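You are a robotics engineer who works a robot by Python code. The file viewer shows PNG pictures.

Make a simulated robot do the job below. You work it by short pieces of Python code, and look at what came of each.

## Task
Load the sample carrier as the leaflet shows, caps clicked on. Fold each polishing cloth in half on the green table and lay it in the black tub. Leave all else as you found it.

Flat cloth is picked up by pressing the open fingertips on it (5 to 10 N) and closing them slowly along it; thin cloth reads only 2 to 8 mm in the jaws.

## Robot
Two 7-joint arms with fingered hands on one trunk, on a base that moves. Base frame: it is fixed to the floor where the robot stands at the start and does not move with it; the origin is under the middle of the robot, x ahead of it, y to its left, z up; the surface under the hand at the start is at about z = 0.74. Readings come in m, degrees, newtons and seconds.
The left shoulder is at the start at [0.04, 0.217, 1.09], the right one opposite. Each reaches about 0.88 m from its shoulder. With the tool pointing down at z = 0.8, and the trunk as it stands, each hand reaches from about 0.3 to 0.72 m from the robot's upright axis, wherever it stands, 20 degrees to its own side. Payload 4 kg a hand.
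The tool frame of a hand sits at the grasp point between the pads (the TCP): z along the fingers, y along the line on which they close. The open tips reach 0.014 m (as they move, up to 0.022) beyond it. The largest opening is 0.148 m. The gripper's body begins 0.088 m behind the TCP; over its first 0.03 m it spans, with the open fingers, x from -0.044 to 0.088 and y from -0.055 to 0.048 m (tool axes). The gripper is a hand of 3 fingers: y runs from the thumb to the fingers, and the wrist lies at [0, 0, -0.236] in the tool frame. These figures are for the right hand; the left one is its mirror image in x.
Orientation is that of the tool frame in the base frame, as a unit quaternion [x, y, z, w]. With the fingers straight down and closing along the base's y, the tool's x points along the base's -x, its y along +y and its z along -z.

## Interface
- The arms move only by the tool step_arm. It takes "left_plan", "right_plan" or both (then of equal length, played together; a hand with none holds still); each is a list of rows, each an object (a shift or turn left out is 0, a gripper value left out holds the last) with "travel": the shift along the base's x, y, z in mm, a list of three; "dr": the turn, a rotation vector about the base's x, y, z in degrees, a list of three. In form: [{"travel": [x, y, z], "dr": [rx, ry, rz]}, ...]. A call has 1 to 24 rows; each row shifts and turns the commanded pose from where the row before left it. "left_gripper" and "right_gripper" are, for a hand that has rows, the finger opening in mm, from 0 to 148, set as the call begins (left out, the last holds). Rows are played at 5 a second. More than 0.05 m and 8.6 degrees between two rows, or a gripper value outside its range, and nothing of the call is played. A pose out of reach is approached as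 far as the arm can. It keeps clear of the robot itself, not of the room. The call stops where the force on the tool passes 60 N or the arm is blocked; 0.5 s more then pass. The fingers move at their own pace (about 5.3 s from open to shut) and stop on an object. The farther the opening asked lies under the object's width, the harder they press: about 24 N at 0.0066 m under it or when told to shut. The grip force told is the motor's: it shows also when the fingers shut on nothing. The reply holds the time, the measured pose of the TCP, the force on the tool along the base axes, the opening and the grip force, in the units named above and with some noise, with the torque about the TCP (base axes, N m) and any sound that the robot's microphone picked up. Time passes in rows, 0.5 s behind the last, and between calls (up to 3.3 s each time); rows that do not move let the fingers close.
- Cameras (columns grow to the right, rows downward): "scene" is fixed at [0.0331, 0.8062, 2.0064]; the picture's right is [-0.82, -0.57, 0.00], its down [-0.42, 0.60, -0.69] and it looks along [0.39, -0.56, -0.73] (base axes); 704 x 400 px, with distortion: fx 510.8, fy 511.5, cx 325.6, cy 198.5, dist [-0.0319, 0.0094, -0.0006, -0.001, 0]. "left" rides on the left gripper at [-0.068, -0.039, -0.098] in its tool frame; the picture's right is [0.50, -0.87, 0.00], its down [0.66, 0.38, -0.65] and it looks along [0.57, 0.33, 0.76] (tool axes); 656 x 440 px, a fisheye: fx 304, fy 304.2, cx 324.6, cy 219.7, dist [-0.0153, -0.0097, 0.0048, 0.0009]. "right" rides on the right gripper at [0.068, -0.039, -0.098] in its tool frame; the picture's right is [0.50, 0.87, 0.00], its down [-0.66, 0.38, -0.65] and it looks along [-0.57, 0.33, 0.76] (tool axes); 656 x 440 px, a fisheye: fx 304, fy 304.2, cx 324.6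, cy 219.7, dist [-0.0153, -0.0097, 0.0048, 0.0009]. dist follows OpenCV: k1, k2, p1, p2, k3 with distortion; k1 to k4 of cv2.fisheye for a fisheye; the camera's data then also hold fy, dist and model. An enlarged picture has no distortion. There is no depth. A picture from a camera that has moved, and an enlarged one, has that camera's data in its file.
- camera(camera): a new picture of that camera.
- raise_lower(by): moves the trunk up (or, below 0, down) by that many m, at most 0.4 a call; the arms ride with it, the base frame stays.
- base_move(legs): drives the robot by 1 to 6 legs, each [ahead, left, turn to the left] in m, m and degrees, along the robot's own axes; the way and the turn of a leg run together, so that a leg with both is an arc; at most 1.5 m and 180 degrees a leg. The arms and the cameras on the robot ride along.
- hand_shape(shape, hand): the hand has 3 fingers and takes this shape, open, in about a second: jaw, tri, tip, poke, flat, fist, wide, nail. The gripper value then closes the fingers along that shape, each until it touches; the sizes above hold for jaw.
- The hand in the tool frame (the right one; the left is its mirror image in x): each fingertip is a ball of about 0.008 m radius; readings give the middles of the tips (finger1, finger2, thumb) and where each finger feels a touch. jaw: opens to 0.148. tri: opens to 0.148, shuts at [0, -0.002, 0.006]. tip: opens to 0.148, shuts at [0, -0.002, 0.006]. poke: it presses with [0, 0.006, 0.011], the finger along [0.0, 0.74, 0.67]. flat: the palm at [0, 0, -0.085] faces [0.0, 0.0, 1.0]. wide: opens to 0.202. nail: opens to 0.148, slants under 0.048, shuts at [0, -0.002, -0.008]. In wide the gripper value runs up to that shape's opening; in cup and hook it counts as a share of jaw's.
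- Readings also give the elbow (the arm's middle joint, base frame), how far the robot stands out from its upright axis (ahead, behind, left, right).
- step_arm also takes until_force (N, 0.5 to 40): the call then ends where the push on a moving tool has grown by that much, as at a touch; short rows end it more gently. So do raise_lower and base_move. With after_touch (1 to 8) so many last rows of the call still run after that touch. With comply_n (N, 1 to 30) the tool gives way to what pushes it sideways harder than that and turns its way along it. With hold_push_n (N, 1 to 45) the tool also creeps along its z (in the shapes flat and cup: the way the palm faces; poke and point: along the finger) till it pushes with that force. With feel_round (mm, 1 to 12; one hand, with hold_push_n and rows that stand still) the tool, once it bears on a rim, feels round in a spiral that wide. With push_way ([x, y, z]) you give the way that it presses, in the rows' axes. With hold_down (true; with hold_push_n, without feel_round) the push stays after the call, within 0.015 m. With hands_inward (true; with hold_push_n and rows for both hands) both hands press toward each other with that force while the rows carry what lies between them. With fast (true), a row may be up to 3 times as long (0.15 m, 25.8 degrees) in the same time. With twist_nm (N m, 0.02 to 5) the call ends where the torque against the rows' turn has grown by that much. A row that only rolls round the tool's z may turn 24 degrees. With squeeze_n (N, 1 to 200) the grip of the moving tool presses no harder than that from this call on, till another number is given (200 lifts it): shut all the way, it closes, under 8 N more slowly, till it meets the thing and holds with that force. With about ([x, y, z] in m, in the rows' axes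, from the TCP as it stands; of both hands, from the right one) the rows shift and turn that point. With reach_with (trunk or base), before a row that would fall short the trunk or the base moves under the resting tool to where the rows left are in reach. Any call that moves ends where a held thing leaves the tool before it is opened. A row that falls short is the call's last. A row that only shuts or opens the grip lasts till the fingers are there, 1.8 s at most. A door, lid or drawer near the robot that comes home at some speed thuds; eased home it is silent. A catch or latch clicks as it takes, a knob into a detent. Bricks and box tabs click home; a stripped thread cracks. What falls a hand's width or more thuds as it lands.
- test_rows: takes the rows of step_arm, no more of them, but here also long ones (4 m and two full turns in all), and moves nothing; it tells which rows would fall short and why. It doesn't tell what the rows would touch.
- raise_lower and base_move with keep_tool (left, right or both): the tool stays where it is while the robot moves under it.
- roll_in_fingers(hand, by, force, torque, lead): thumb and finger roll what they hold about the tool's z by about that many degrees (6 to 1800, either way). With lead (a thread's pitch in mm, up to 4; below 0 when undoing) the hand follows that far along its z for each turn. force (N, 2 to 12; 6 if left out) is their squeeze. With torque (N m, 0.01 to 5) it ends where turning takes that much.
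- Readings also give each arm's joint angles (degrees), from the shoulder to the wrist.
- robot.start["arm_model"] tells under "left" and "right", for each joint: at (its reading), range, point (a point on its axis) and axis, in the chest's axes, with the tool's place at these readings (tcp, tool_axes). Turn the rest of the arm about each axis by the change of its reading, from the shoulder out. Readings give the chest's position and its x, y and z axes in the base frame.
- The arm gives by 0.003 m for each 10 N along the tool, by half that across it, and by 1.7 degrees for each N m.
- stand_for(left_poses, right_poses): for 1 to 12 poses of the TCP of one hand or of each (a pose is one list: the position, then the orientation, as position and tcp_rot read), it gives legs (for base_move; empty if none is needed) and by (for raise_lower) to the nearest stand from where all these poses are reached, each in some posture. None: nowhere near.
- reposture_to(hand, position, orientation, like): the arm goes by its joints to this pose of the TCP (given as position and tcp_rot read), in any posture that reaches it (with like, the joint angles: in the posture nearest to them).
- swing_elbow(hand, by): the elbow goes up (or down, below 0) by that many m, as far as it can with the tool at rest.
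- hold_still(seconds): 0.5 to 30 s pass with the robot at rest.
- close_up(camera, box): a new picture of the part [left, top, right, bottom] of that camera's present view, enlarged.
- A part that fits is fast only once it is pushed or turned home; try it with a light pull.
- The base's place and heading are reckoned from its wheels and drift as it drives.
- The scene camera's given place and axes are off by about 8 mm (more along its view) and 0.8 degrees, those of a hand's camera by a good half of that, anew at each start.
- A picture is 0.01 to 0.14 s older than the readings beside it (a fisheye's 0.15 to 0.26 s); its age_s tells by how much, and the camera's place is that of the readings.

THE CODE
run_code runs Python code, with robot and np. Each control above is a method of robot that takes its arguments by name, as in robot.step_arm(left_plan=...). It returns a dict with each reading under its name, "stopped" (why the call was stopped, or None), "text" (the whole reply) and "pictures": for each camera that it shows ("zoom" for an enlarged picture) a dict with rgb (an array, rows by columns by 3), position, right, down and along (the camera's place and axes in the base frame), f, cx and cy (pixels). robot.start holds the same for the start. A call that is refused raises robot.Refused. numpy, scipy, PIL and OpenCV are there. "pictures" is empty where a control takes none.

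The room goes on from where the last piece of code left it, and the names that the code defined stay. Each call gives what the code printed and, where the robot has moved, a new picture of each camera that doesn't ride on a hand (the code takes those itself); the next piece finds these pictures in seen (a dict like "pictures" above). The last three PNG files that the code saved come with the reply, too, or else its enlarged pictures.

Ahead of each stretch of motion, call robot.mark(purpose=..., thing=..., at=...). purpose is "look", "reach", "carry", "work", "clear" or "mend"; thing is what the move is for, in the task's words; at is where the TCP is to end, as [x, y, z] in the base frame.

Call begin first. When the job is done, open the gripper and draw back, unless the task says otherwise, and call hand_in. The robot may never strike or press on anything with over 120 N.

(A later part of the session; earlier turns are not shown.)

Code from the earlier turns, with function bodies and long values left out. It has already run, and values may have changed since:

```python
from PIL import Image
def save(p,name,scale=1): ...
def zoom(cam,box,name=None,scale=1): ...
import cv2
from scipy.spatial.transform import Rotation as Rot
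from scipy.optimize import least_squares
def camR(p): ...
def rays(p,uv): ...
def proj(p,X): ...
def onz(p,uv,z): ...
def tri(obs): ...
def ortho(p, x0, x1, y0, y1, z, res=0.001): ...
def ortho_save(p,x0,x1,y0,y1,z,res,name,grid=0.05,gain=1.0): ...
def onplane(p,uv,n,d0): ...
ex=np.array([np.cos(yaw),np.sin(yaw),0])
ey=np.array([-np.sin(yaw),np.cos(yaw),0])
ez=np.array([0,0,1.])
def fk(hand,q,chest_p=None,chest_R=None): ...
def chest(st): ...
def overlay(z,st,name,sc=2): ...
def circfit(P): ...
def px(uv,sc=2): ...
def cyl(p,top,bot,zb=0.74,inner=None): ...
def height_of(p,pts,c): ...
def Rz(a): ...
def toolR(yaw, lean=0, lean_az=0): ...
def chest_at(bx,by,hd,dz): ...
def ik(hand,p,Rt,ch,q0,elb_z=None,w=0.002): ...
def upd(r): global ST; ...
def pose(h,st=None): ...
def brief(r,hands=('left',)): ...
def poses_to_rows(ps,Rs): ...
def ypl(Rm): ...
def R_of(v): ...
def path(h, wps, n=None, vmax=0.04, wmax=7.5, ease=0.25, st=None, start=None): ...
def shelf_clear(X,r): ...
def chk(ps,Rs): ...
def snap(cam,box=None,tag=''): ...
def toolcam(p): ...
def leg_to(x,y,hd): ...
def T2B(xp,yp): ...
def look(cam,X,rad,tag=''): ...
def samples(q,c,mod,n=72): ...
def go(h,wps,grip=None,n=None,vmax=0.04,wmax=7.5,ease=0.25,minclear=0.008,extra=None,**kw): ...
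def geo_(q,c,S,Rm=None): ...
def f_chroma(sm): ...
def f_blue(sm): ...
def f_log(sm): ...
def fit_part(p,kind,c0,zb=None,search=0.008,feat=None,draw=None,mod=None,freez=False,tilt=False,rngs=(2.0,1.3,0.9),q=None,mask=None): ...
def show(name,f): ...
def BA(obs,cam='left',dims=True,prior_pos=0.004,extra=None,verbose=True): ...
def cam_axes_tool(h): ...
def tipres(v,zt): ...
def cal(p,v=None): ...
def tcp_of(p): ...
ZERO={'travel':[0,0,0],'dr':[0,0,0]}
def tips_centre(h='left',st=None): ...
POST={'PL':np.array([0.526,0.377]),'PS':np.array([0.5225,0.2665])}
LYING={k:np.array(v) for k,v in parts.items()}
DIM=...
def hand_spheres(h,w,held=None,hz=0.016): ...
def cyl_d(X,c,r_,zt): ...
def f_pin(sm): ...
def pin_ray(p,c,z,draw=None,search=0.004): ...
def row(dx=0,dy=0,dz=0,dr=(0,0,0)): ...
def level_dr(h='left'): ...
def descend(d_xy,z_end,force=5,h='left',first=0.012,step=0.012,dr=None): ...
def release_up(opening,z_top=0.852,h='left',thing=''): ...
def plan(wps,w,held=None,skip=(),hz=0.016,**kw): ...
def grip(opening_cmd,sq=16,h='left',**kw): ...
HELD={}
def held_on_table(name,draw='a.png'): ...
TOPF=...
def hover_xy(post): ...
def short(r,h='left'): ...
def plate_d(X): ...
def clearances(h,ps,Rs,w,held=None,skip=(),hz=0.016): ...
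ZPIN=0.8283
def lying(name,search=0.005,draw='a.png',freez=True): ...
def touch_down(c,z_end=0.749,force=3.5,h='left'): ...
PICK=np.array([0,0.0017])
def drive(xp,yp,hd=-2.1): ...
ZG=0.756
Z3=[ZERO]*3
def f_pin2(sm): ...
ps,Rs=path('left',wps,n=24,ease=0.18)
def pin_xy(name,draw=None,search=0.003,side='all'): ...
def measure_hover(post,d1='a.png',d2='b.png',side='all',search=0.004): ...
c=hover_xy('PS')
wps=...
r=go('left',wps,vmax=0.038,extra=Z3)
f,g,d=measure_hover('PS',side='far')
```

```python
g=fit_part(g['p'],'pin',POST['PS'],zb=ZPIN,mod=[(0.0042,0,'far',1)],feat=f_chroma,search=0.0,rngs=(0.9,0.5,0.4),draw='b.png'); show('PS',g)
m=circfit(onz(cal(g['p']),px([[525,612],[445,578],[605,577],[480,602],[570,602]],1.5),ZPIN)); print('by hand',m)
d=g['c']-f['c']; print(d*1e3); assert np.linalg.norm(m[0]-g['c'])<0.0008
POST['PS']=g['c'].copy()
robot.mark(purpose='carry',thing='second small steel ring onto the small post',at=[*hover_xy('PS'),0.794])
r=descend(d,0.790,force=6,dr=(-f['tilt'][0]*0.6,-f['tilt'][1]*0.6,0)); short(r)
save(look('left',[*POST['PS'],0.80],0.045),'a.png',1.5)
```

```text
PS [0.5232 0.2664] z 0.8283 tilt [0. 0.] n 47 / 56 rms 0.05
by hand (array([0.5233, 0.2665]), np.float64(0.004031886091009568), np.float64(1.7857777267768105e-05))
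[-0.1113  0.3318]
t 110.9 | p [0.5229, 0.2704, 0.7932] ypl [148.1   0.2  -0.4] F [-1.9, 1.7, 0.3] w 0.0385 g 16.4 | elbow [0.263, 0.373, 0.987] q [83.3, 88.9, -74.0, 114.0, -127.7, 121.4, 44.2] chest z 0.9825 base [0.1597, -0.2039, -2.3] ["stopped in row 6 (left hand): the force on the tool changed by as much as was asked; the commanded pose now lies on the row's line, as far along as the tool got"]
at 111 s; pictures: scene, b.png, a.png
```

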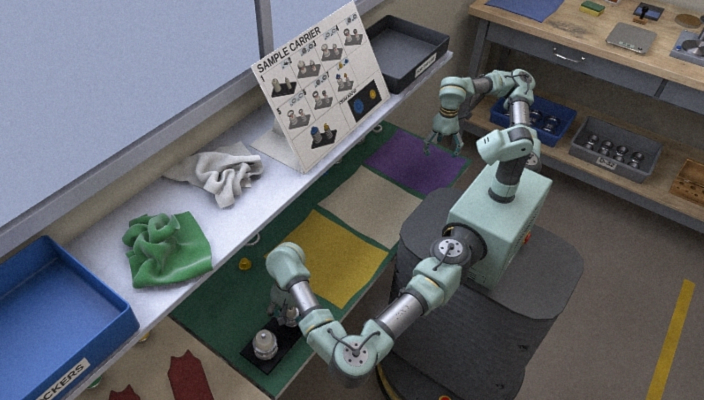

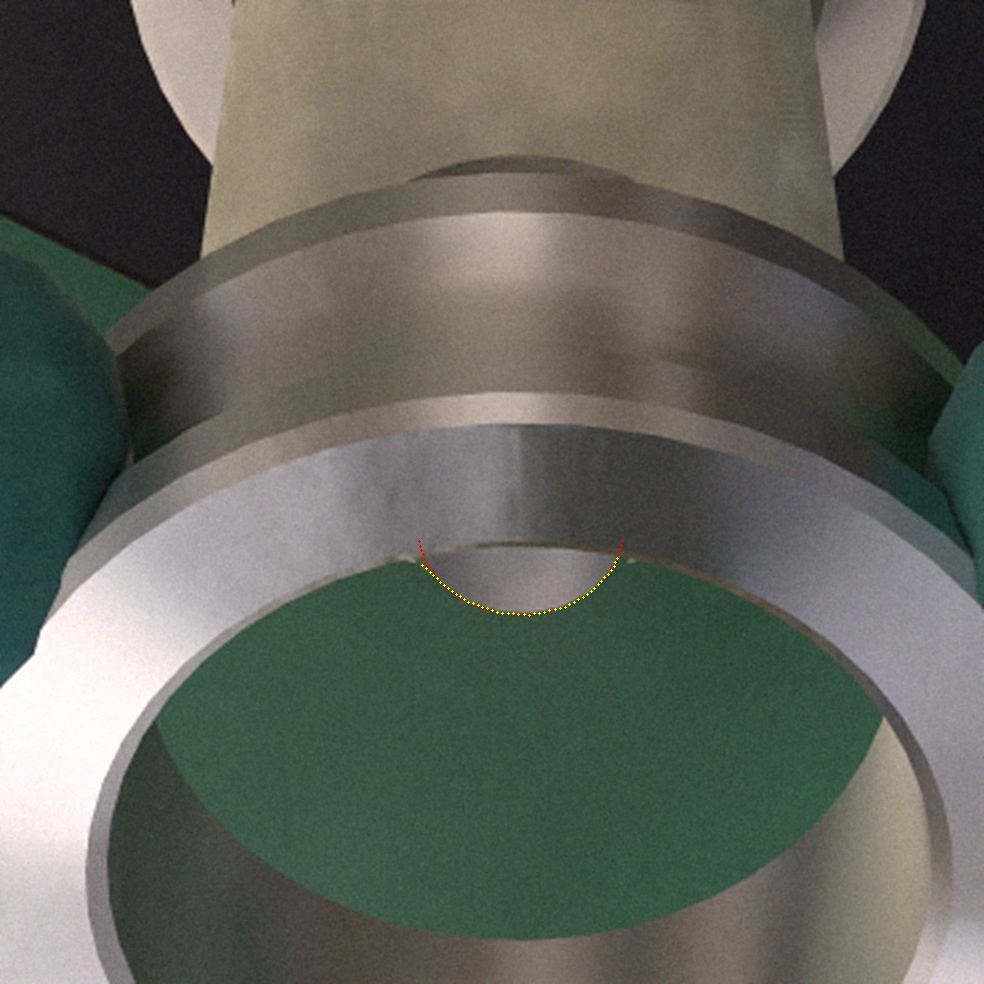

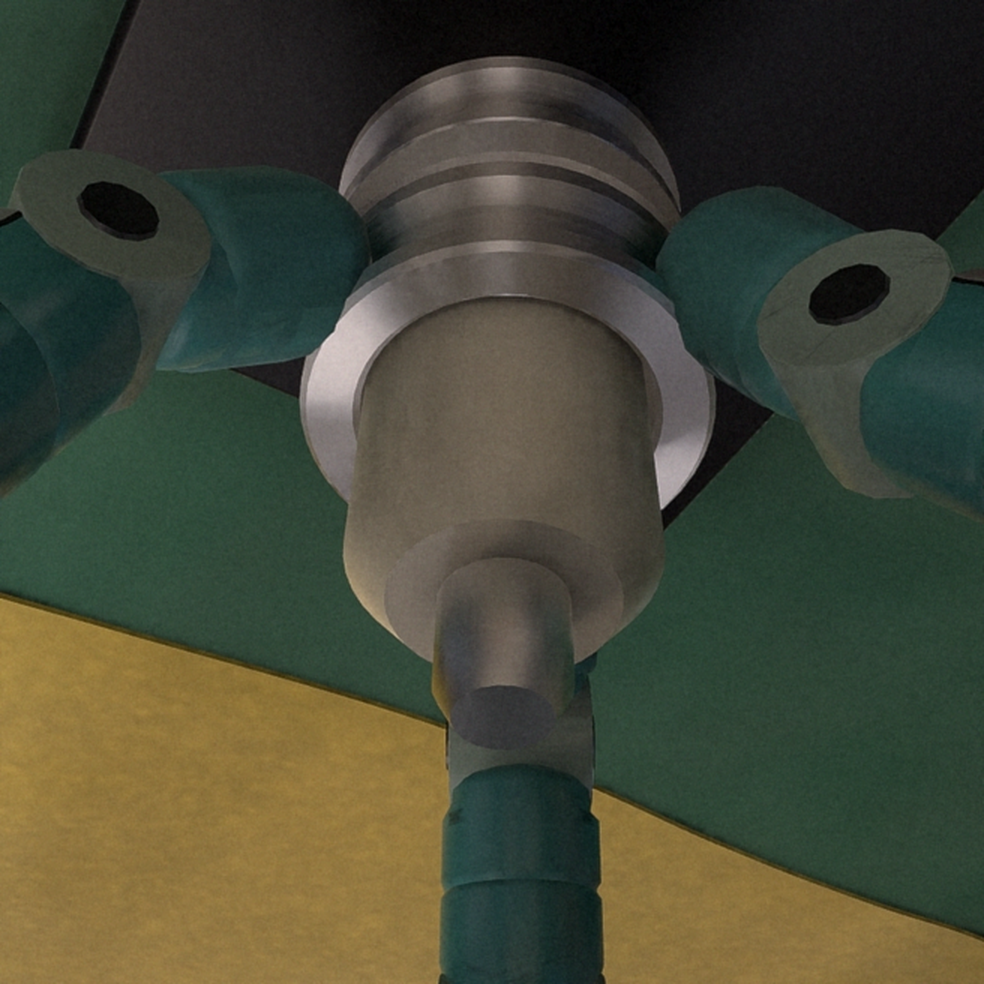

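```python
r=release_up(74,0.850,thing='second small steel ring'); short(r)
c=LYING['LW2']+PICK+[0.001,0]
wps=[[0.565,0.225,0.85,148,12,0],[0.63,0.16,0.80,148,22,0],[0.72,0.11,0.779,148,9,0],[c[0]-0.012,c[1],0.774,148,0,0],[*c,0.764,148,0,0]]
cl=plan(wps,0.074,vmax=0.034)
assert all(v[0]>0.006 for k,v in cl.items())
robot.mark(purpose='reach',thing='second large spacer',at=[*c,0.755])
r=go('left',wps,vmax=0.034,extra=Z3[:2]); short(r)
f=lying('LW2',draw='b.png')
assert np.linalg.norm(f['c']+PICK-pose('left')[0][:2])<0.005 and f['n']>120
r=touch_down(f['c']+PICK); short(r); print(r.get('left_touch'))
r=grip(40,sq=9); short(r); f=held_on_table('LW2'); LYING.pop('LW2')
```

```text
t 113.2 | p [0.5234, 0.2695, 0.8496] ypl [148.1   0.2  -0.5] F [-0.2, 0.2, -0.4] w 0.074 g 0.1 | elbow [0.276, 0.371, 0.994] q [89.4, 86.7, -69.0, 111.7, -134.9, 138.7, 33.9] chest z 0.9826 base [0.1597, -0.2039, -2.3] []
15 rows {'shelf': (0.0198, 0.0), 'wall': (0.0157, 15.0), 'table': (0.0107, 15.0), 'PS': (0.0111, 2.5), 'LW2': (0.0088, 15.0), 'YC': (0.0202, 10.8)}
rows 17 clear 0.020
t 117.3 | p [0.8182, 0.1086, 0.7643] ypl [148.1  -0.2  -0.2] F [0.2, 0.3, 1.0] w 0.074 g 0.1 | elbow [0.542, 0.168, 0.985] q [90.4, 32.6, -84.9, 48.5, -131.4, 115.3, 38.0] chest z 0.979 base [0.1597, -0.2039, -2.3] []
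LW2 [0.817  0.1084] z 0.7381 tilt [0. 0.] n 209 / 216 rms 0.11
t 118.9 | p [0.8166, 0.1101, 0.755] ypl [148.    0.1   0.1] F [0.7, 0.2, 3.0] w 0.0736 g 0.0 | elbow [0.54, 0.172, 0.979] q [89.3, 33.2, -84.5, 49.8, -131.6, 114.1, 39.3] chest z 0.979 base [0.1597, -0.2039, -2.3] ["stopped in row 5 (left hand): the force on the tool changed by as much as was asked; the commanded pose now lies on the row's line, as far along as the tool got"]
[[-0.0383, 0.0239, 0.0145], [0.039, 0.0238, 0.015], None]
t 119.9 | p [0.8163, 0.1099, 0.7553] ypl [148.1   0.1   0.2] F [-0.2, -0.1, 3.1] w 0.0533 g 9.3 | elbow [0.54, 0.172, 0.979] q [89.3, 33.2, -84.6, 49.8, -131.6, 114.1, 39.4] chest z 0.979 base [0.1597, -0.2039, -2.3] []
LW2 [0.8152 0.1073] z 0.7380 tilt [0. 0.] n 188 / 216 rms 0.12
in the tool frame [0.0005 0.0029 0.0172] tips (array([-0.0017,  0.0022]), np.float64(0.035939864442973854), array([0.0067, 0.0059, 0.0061])) touch [[-0.0295, 0.0159, 0.0079], [0.0252, 0.0164, 0.0079], [0.0012, -0.0279, 0.0079]]
at 120 s; pictures: scene, b.png, a.png
```

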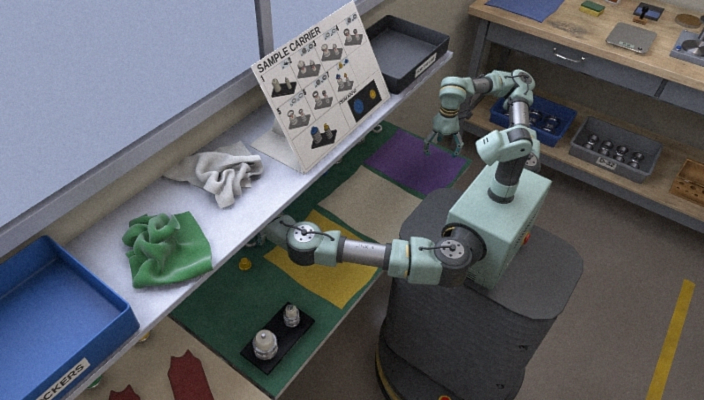

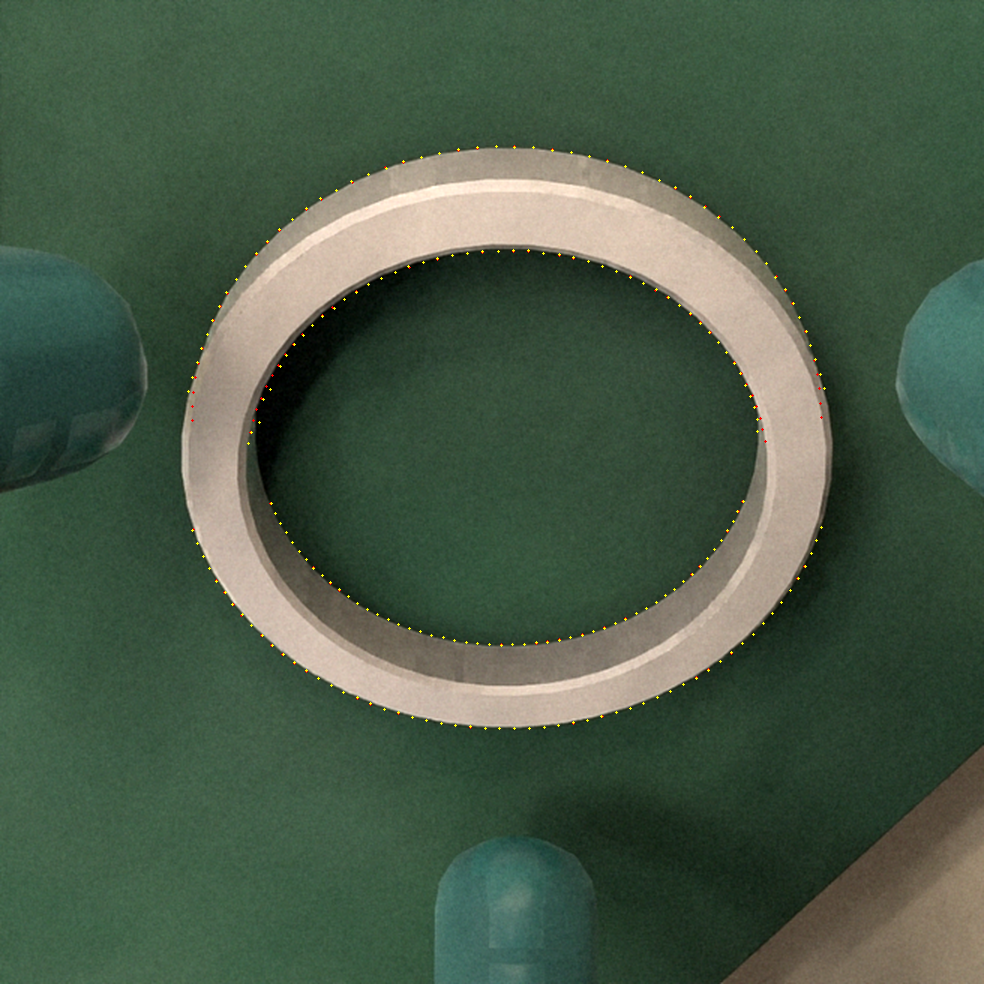

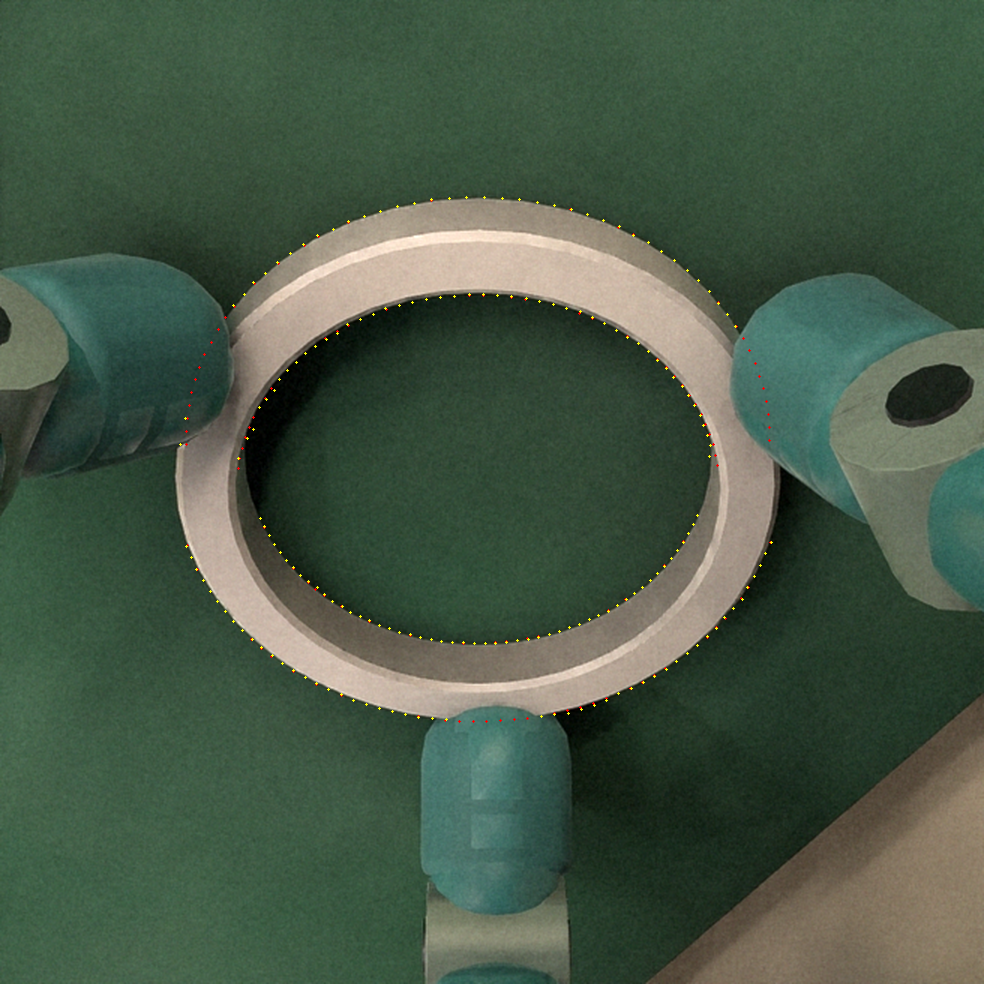

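```python
c=hover_xy('PL')
wps=[[0.80,0.111,0.777,148,2,0],[0.69,0.145,0.785,148,19,0],[0.615,0.225,0.843,148,24,0],[0.555,0.325,0.868,148,8,0],[*c,0.855,148,0,0]]
cl=plan(wps,0.062,'LW',vmax=0.036,hz=0.017)
assert all(v[0]>0.006 for k,v in cl.items() if k!='table')
robot.mark(purpose='carry',thing='second large spacer onto the large post',at=[*c,0.855])
r=go('left',wps,vmax=0.036,extra=Z3); short(r); print(r.get('left_touch'))
f,g,d=measure_hover('PL')
if g['n']>90 and f['n']>120 and np.linalg.norm(d)<0.003:
    POST['PL']=g['c'].copy()
    robot.mark(purpose='carry',thing='second large spacer onto the large post',at=[*hover_xy('PL'),0.809])
    r=descend(d+[-0.0002,0.0003],0.805,force=4.5); short(r)
    save(look('left',[*POST['PL'],0.80],0.05),'c.png',1.5)
```

```text
17 rows {'shelf': (0.0133, 8.2), 'wall': (0.0185, 0.0), 'table': (-0.0006, 0.0), 'PL': (0.0126, 15.5), 'PS': (0.0126, 11.2), 'YC': (0.0133, 4.5)}
rows 20 clear 0.013
t 124.7 | p [0.5276, 0.3782, 0.8543] ypl [148.   -0.1  -0.2] F [0.1, 0.0, 0.0] w 0.0536 g 9.6 | elbow [0.265, 0.373, 0.99] q [87.9, 88.4, -66.5, 91.3, -147.1, 144.9, 5.8] chest z 0.979 base [0.1597, -0.2039, -2.3] []
[[-0.0274, 0.016, 0.0084], [0.0256, 0.0148, 0.0082], [0.0019, -0.0288, 0.0079]]
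held [0.5265 0.3752] z 0.8364 tilt [-0.  -0.6] n 148 / 240 rms 0.15
expected [0.5266 0.3754 0.837 ]
PL [0.527 0.375] z 0.8283 tilt [0. 0.] n 110 / 120 rms 0.06
correction mm [ 0.4815 -0.1928]
t 126.6 | p [0.5267, 0.3782, 0.8287] ypl [148.1   0.1  -0. ] F [-4.2, 0.4, 3.1] w 0.0466 g 7.7 | elbow [0.256, 0.374, 0.988] q [83.8, 89.9, -67.5, 93.0, -139.2, 134.6, 13.7] chest z 0.979 base [0.1596, -0.2039, -2.3] ["stopped in row 4 (left hand): the force on the tool changed by as much as was asked; the commanded pose now lies on the row's line, as far along as the tool got"]
at 127 s; pictures: scene, a.png, b.png, c.png
```

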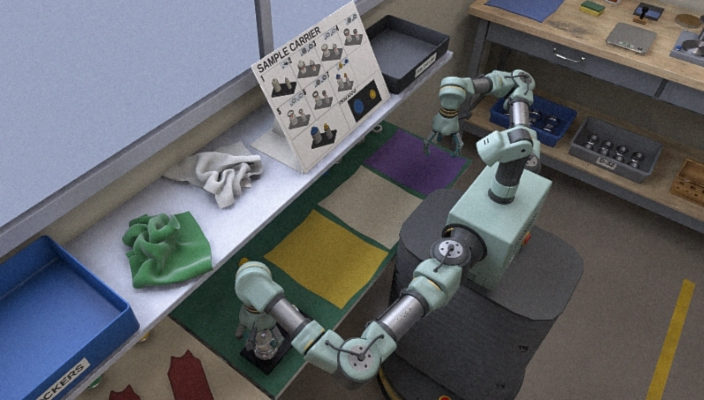

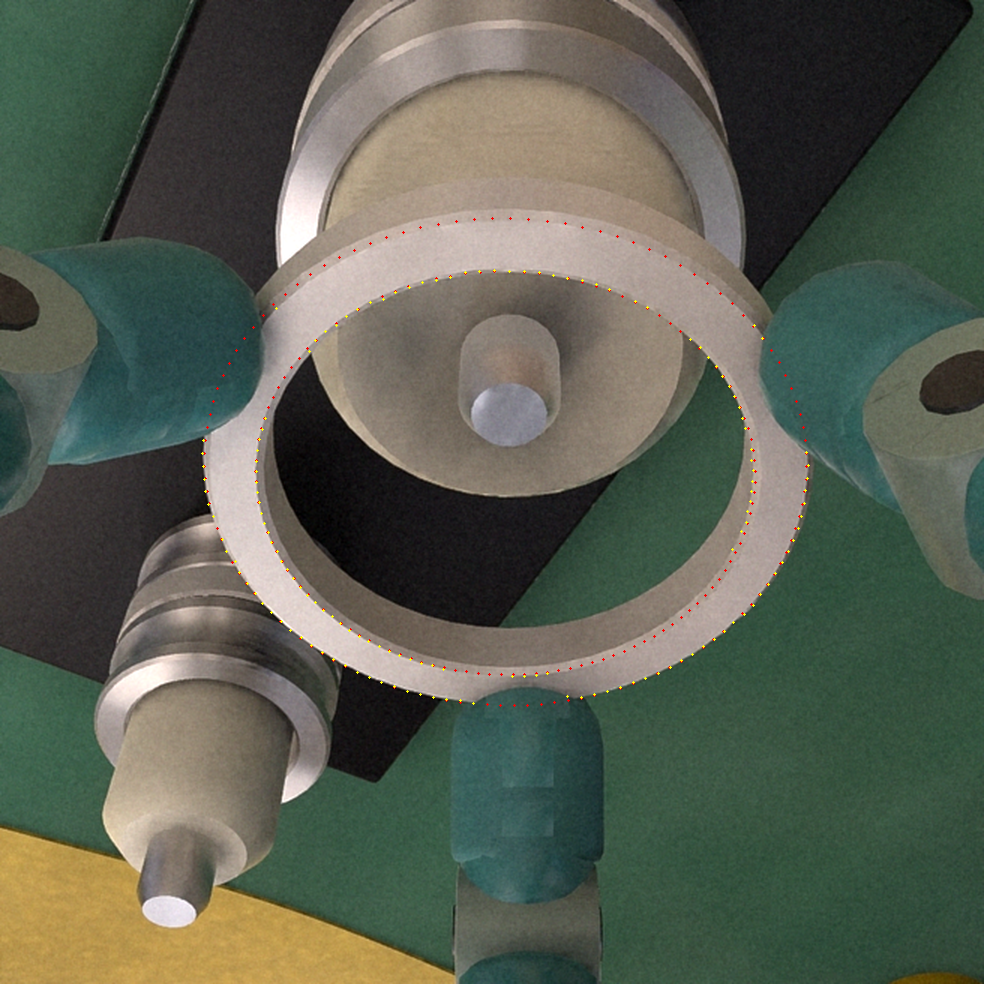

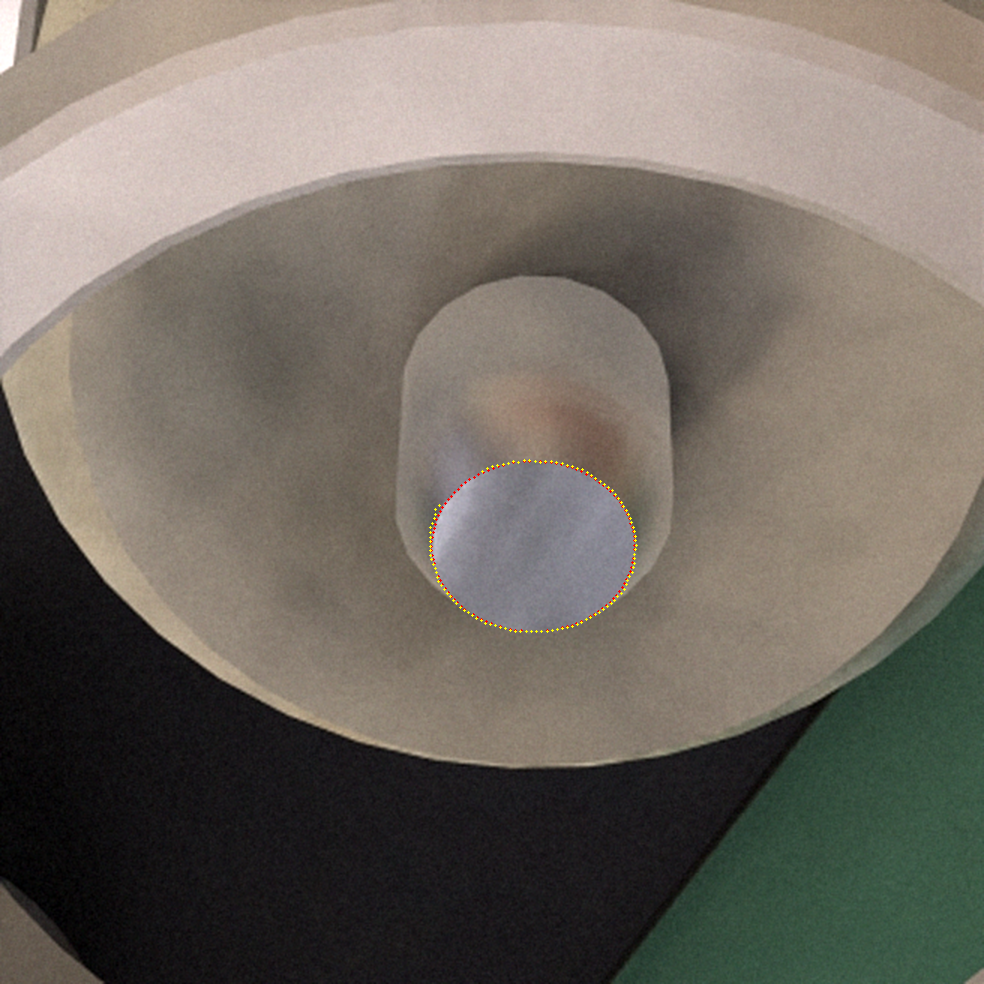

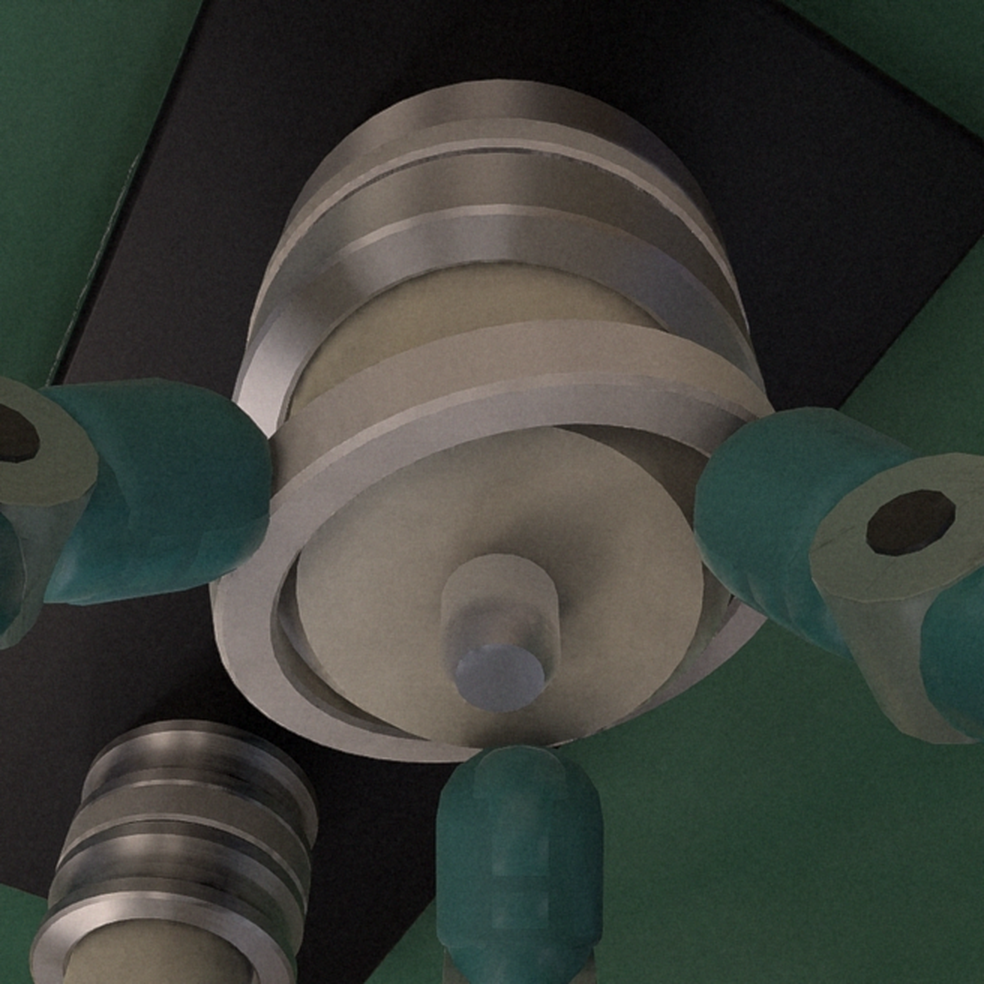

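```python
print(r.get('left_touch'),r['left_fingertips'])
p=pose('left')[0]
robot.mark(purpose='mend',thing='second large spacer',at=list(p))
r=upd(robot.step_arm(left_plan=[ZERO,ZERO],left_gripper=72)); short(r)
M1=look('left',[*POST['PL'],0.80],0.05); save(M1,'a.png',1.5)
save(snap('scene',[245,320,290,365]),'b.png',1.5)
```

```text
[[-0.0241, 0.0142, 0.0061], None, [0.0003, -0.0293, 0.0142]] [[-0.0286, 0.0181, 0.0046], [0.0206, 0.012, 0.0038], [0.0009, -0.0273, 0.0053]]
t 128.2 | p [0.5271, 0.3781, 0.8283] ypl [148.    0.2  -0.1] F [0.0, 0.2, -0.1] w 0.0722 g 0.0 | elbow [0.255, 0.374, 0.988] q [83.7, 90.1, -67.5, 93.2, -138.9, 134.2, 13.9] chest z 0.979 base [0.1597, -0.2039, -2.3] []
at 128 s; pictures: scene, a.png, b.png
```

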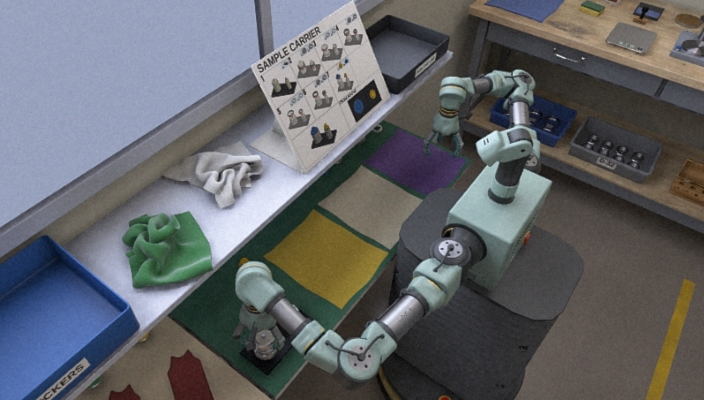

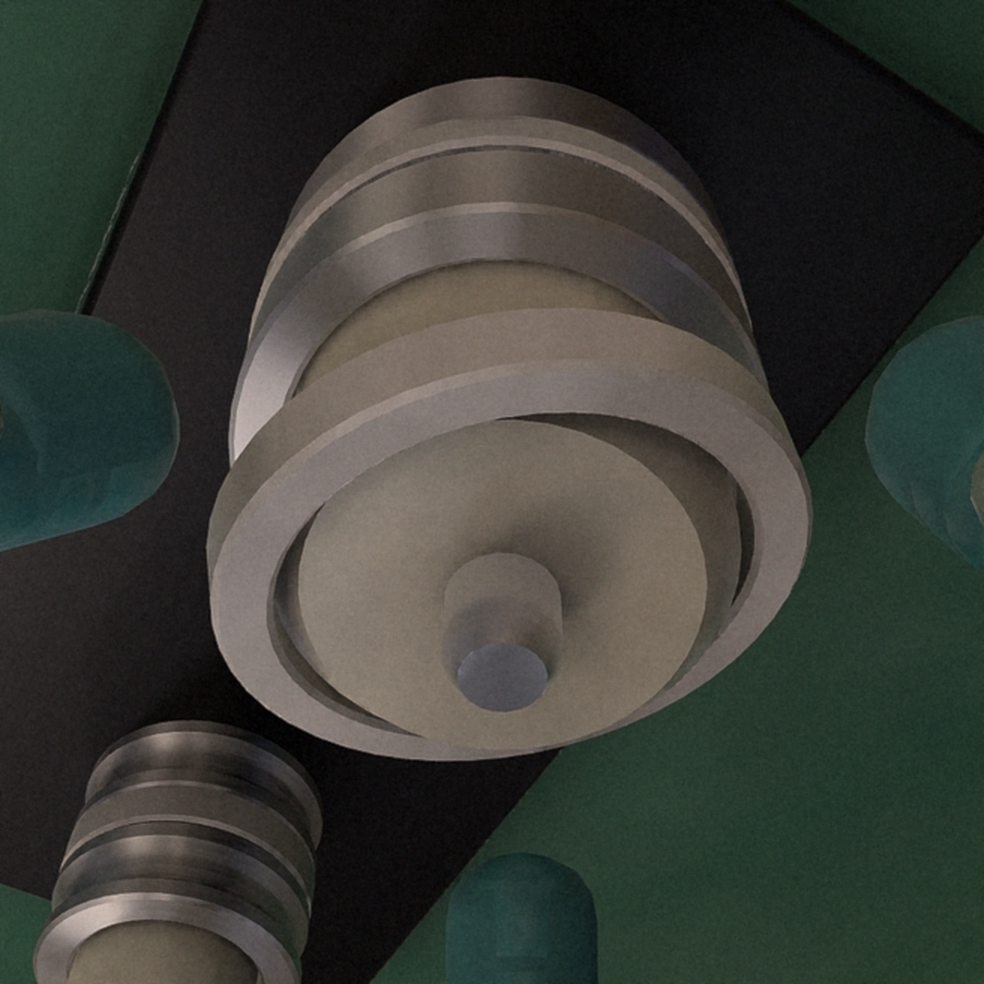

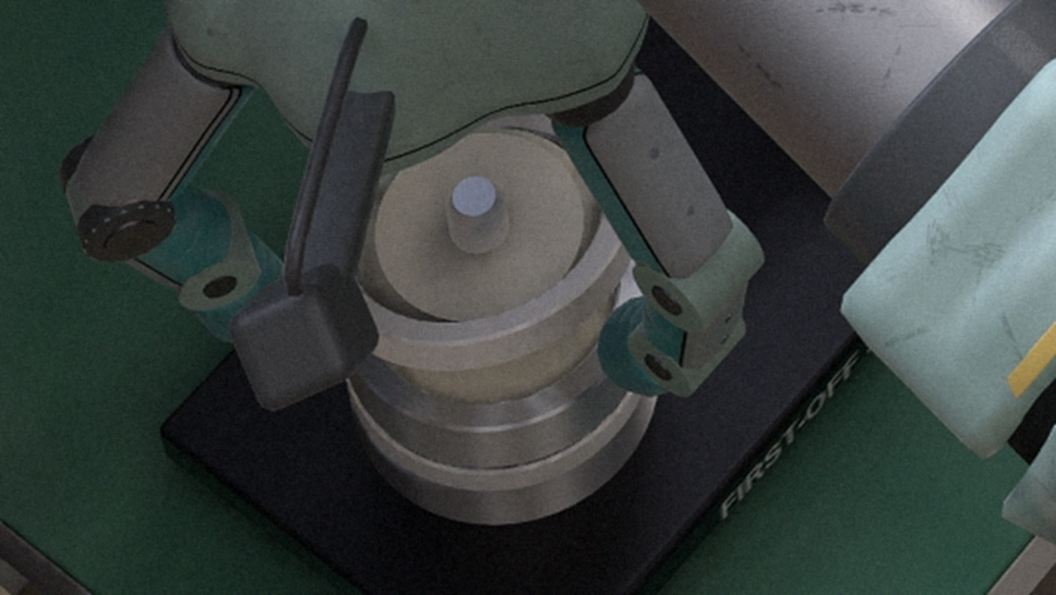

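```python
def fit_tilted(p,outer,inner,c0,Ro=0.0305,Ri=0.0254,sc=1.5):
    q=cal(p); do=rays(q,px(outer,sc)); di=rays(q,px(inner,sc)); o=q['position']
    def res(v):
        n=Rot.from_rotvec([v[3],v[4],0]).as_matrix()@ez; c=v[:3]; out=[]
        for d,R_ in ((do,Ro),(di,Ri)):
            X=o+d*(((c-o)@n)/(d@n))[:,None]; out.append((np.linalg.norm(X-c,axis=1)-R_)*1e3)
        return np.concatenate(out)
    s=least_squares(res,[*c0,0.0,0.15],x_scale=[.001,.001,.001,.02,.02]); n=Rot.from_rotvec([s.x[3],s.x[4],0]).as_matrix()@ez
    print('top centre',s.x[:3],'tilt',np.degrees(np.arccos(n[2])),'high side azimuth',np.degrees(np.arctan2(-n[1],-n[0])),'rms',np.std(s.fun)); return s.x[:3],n
cc,nn=fit_tilted(M1,[[212,605],[260,500],[400,400],[580,368],[740,405],[807,520],[770,620],[680,700],[450,760],[300,725]],[[268,610],[310,510],[420,436],[570,413],[700,445],[754,520],[735,605],[290,680],[380,728]],[*POST['PL'],0.815])
```

```text
top centre [0.5284 0.3746 0.8133] tilt 17.183331871677257 high side azimuth 152.41326650595198 rms 0.2735854391724826
at 128 s; pictures: none, as the robot has not moved
```

```python
offt=np.array([0.0012,0.0022,0])
c=POST['PL']-(toolR(126)@offt)[:2]
robot.mark(purpose='mend',thing='second large spacer',at=[*c,0.819])
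r=go('left',[[*c,0.843,126,0,0]],n=4); short(r)
r=upd(robot.step_arm(left_plan=[ZERO]+[row(0,0,-0.004)]*6,left_gripper=47,until_force=9)); short(r); print(r.get('left_touch'),r['left_fingertips'])
M2=look('left',[*POST['PL'],0.80],0.05); save(M2,'a.png',1.5)
save(snap('scene',[245,320,290,365]),'b.png',1.5)
```

```text
rows 4 clear 0.019
t 129.5 | p [0.5297, 0.378, 0.8426] ypl [126.   -0.1   0.1] F [-0.1, -0.2, 0.0] w 0.0722 g 0.1 | elbow [0.263, 0.373, 0.989] q [85.0, 88.7, -65.8, 92.0, -143.8, 140.3, -12.5] chest z 0.979 base [0.1597, -0.2039, -2.3] []
t 131.9 | p [0.5287, 0.3777, 0.8185] ypl [126.1  -0.2   0.1] F [-1.4, -0.3, 0.4] w 0.0466 g 0.0 | elbow [0.256, 0.374, 0.987] q [81.7, 89.9, -67.4, 93.3, -137.5, 131.6, -6.2] chest z 0.979 base [0.1597, -0.2039, -2.3] []
[[-0.0237, 0.013, 0.0072], None, None] [[-0.0283, 0.0161, 0.0061], [0.027, 0.016, 0.005], [0.0001, -0.0301, 0.0055]]
at 132 s; pictures: scene, a.png, b.png
```

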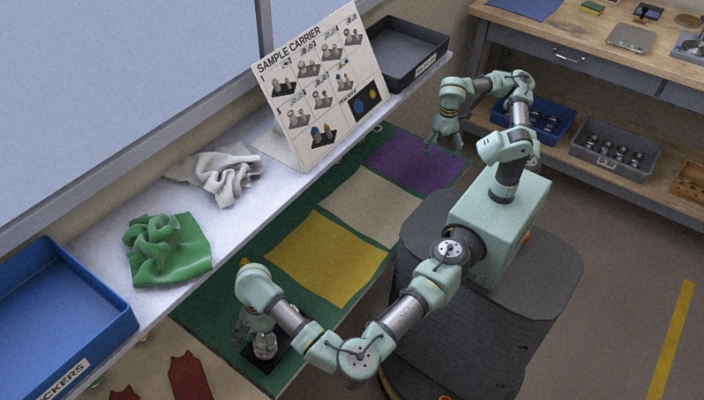

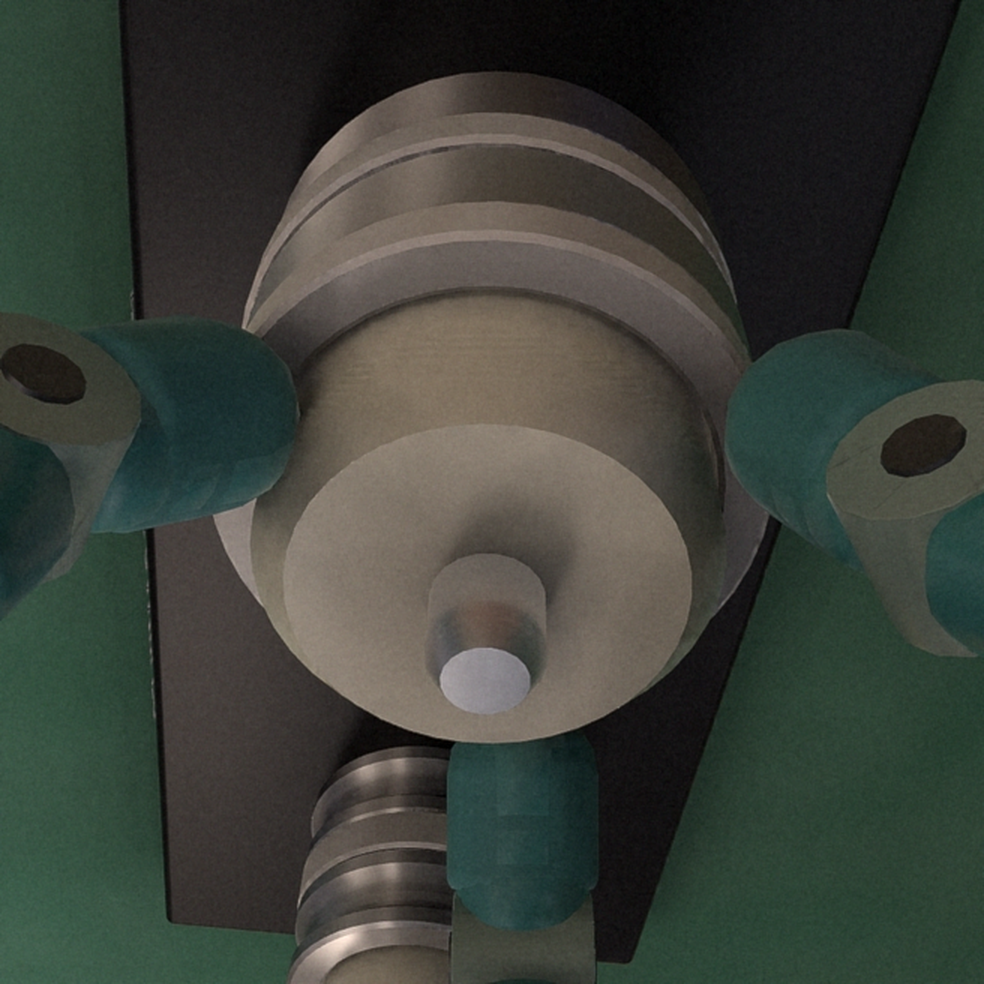

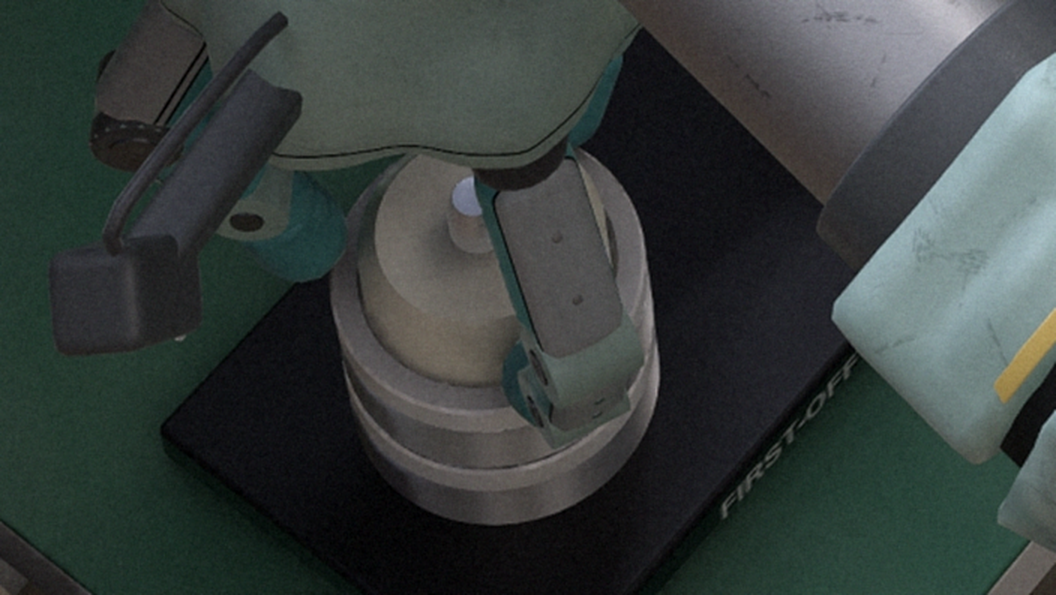

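```python
p=pose('left')[0]
robot.mark(purpose='clear',thing='second large spacer',at=[p[0]-0.003,p[1],0.856])
r=go('left',[[p[0]-0.001,p[1],0.838,130,0,0],[p[0]-0.004,p[1]-0.004,0.856,148,0,0]],grip=56,n=6,extra=[ZERO]); short(r)
Q=look('left',[*POST['PL'],0.795],0.05); save(Q,'a.png',1.5)
for zz in (0.790,0.7907,0.792):
    f=fit_part(Q,'LW',POST['PL'],zb=zz,mod=[(0.0305,0.0078,'near',0),(0.0254,0.0078,'near',0)],feat=f_log,search=0.001,rngs=(0.8,0.5)); show('seated',f)
robot.mark(purpose='reach',thing='second small spacer',at=[0.51,-0.03,0.856])
r=drive(0.168,-0.60)
save(snap('left'),'b.png',1.5); save(snap('right'),'c.png',1.5)
```

```text
rows 7 clear 0.020
t 133.5 | p [0.5258, 0.3732, 0.8564] ypl [147.7   0.1   0.1] F [0.1, -0.3, 0.1] w 0.0551 g 0.1 | elbow [0.263, 0.373, 0.99] q [84.9, 88.6, -63.0, 93.0, -147.4, 145.5, 6.4] chest z 0.979 base [0.1597, -0.2039, -2.3] []
seated [0.5264 0.3747] z 0.7900 tilt [0. 0.] n 76 / 114 rms 0.23
seated [0.5258 0.3753] z 0.7907 tilt [0. 0.] n 62 / 112 rms 0.24
seated [0.5259 0.3754] z 0.7920 tilt [0. 0.] n 70 / 112 rms 0.29
leg [0.0016, -0.4021, 0.2]
t 136.4 | p [0.51, -0.0204, 0.8566] ypl [148.    0.1   0.2] F [-0.1, -0.4, 0.2] w 0.0551 g 0.0 | elbow [0.247, -0.021, 0.99] q [84.8, 88.7, -63.0, 93.0, -147.3, 145.5, 6.4] chest z 0.979 base [0.1513, -0.5955, -2.0] []
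at 136 s; pictures: scene, a.png, b.png, c.png
```

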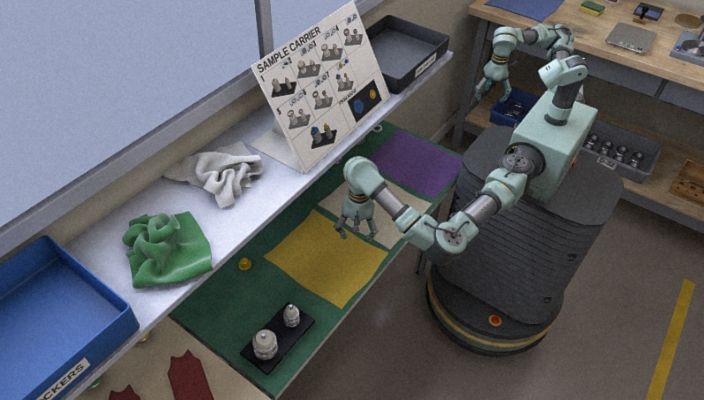

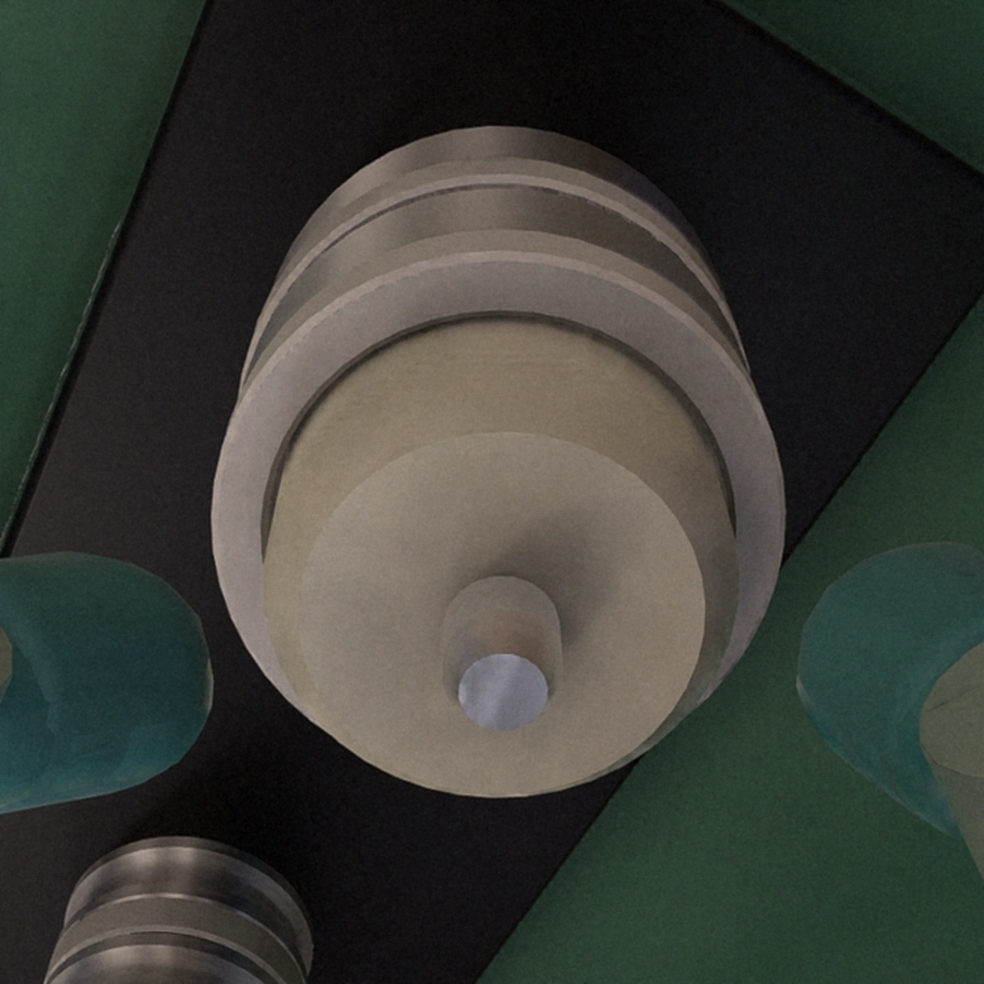

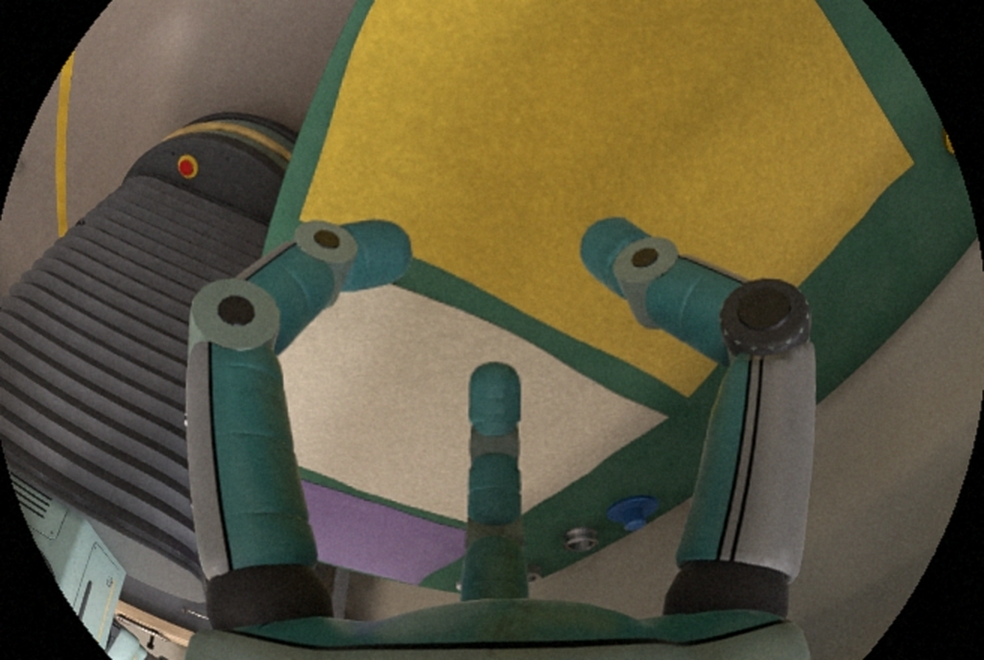

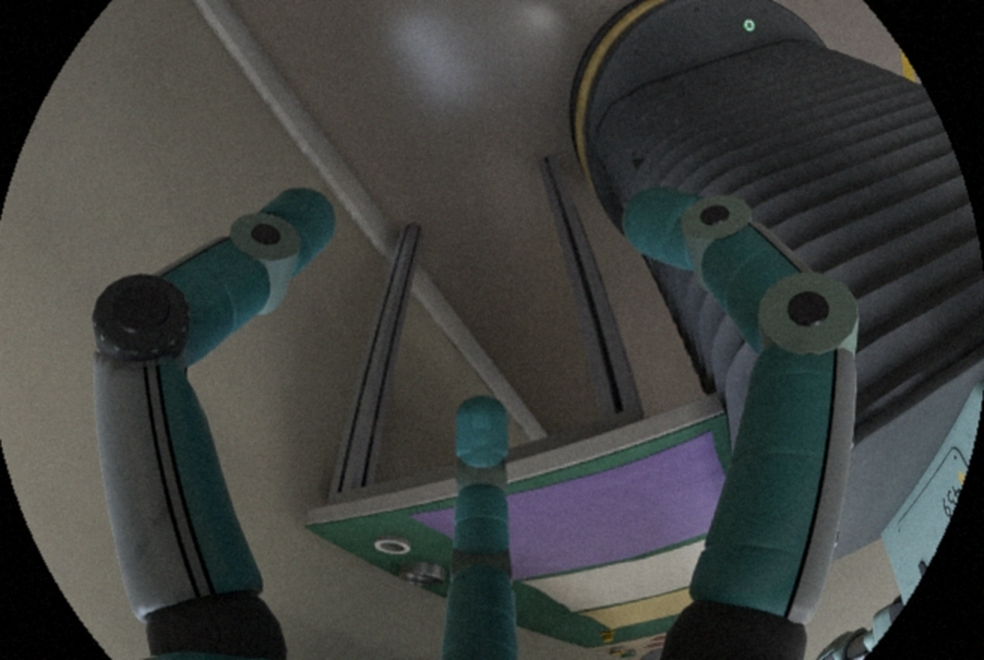

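```python
p=look('right',[0.775,-0.60,0.745],0.04); f=fit_part(p,'SW',[0.775,-0.60],zb=0.74,search=0.015,draw='a.png'); show('SW2 by right',f)
for nm in ('BC','SS3'):
    f=lying(nm,search=0.01,draw=None,freez=False); print('  was',LYING[nm])
p=snap('right',[150,330,400,440]); im=np.clip(p['rgb']*1.8,0,255).astype(np.uint8).copy()
for y in (-0.7,-0.6,-0.5,-0.4,-0.2):
    for z in (0.95,1.08):
        X=0.882*ex+y*ey+z*ez; u=proj(p,X)[0]; cv2.circle(im,(int(u[0]),int(u[1])),2,(255,0,0),-1); cv2.putText(im,str(y),(int(u[0]),int(u[1])),0,0.35,(255,255,0),1)
Image.fromarray(im).resize((1312,1312)).save('b.png')
save(look('right',[0.39,-0.64,0.74],0.06),'c.png',1.5)
```

```text
SW2 by right [ 0.7844 -0.589 ] z 0.7400 tilt [0. 0.] n 91 / 174 rms 0.25
BC [ 0.8232 -0.272 ] z 0.7383 tilt [0. 0.] n 72 / 81 rms 0.24
  was [ 0.8188 -0.2785]
SS3 [ 0.8082 -0.3504] z 0.7383 tilt [0. 0.] n 85 / 112 rms 0.33
  was [ 0.8047 -0.3574]
at 136 s; pictures: a.png, b.png, c.png
```

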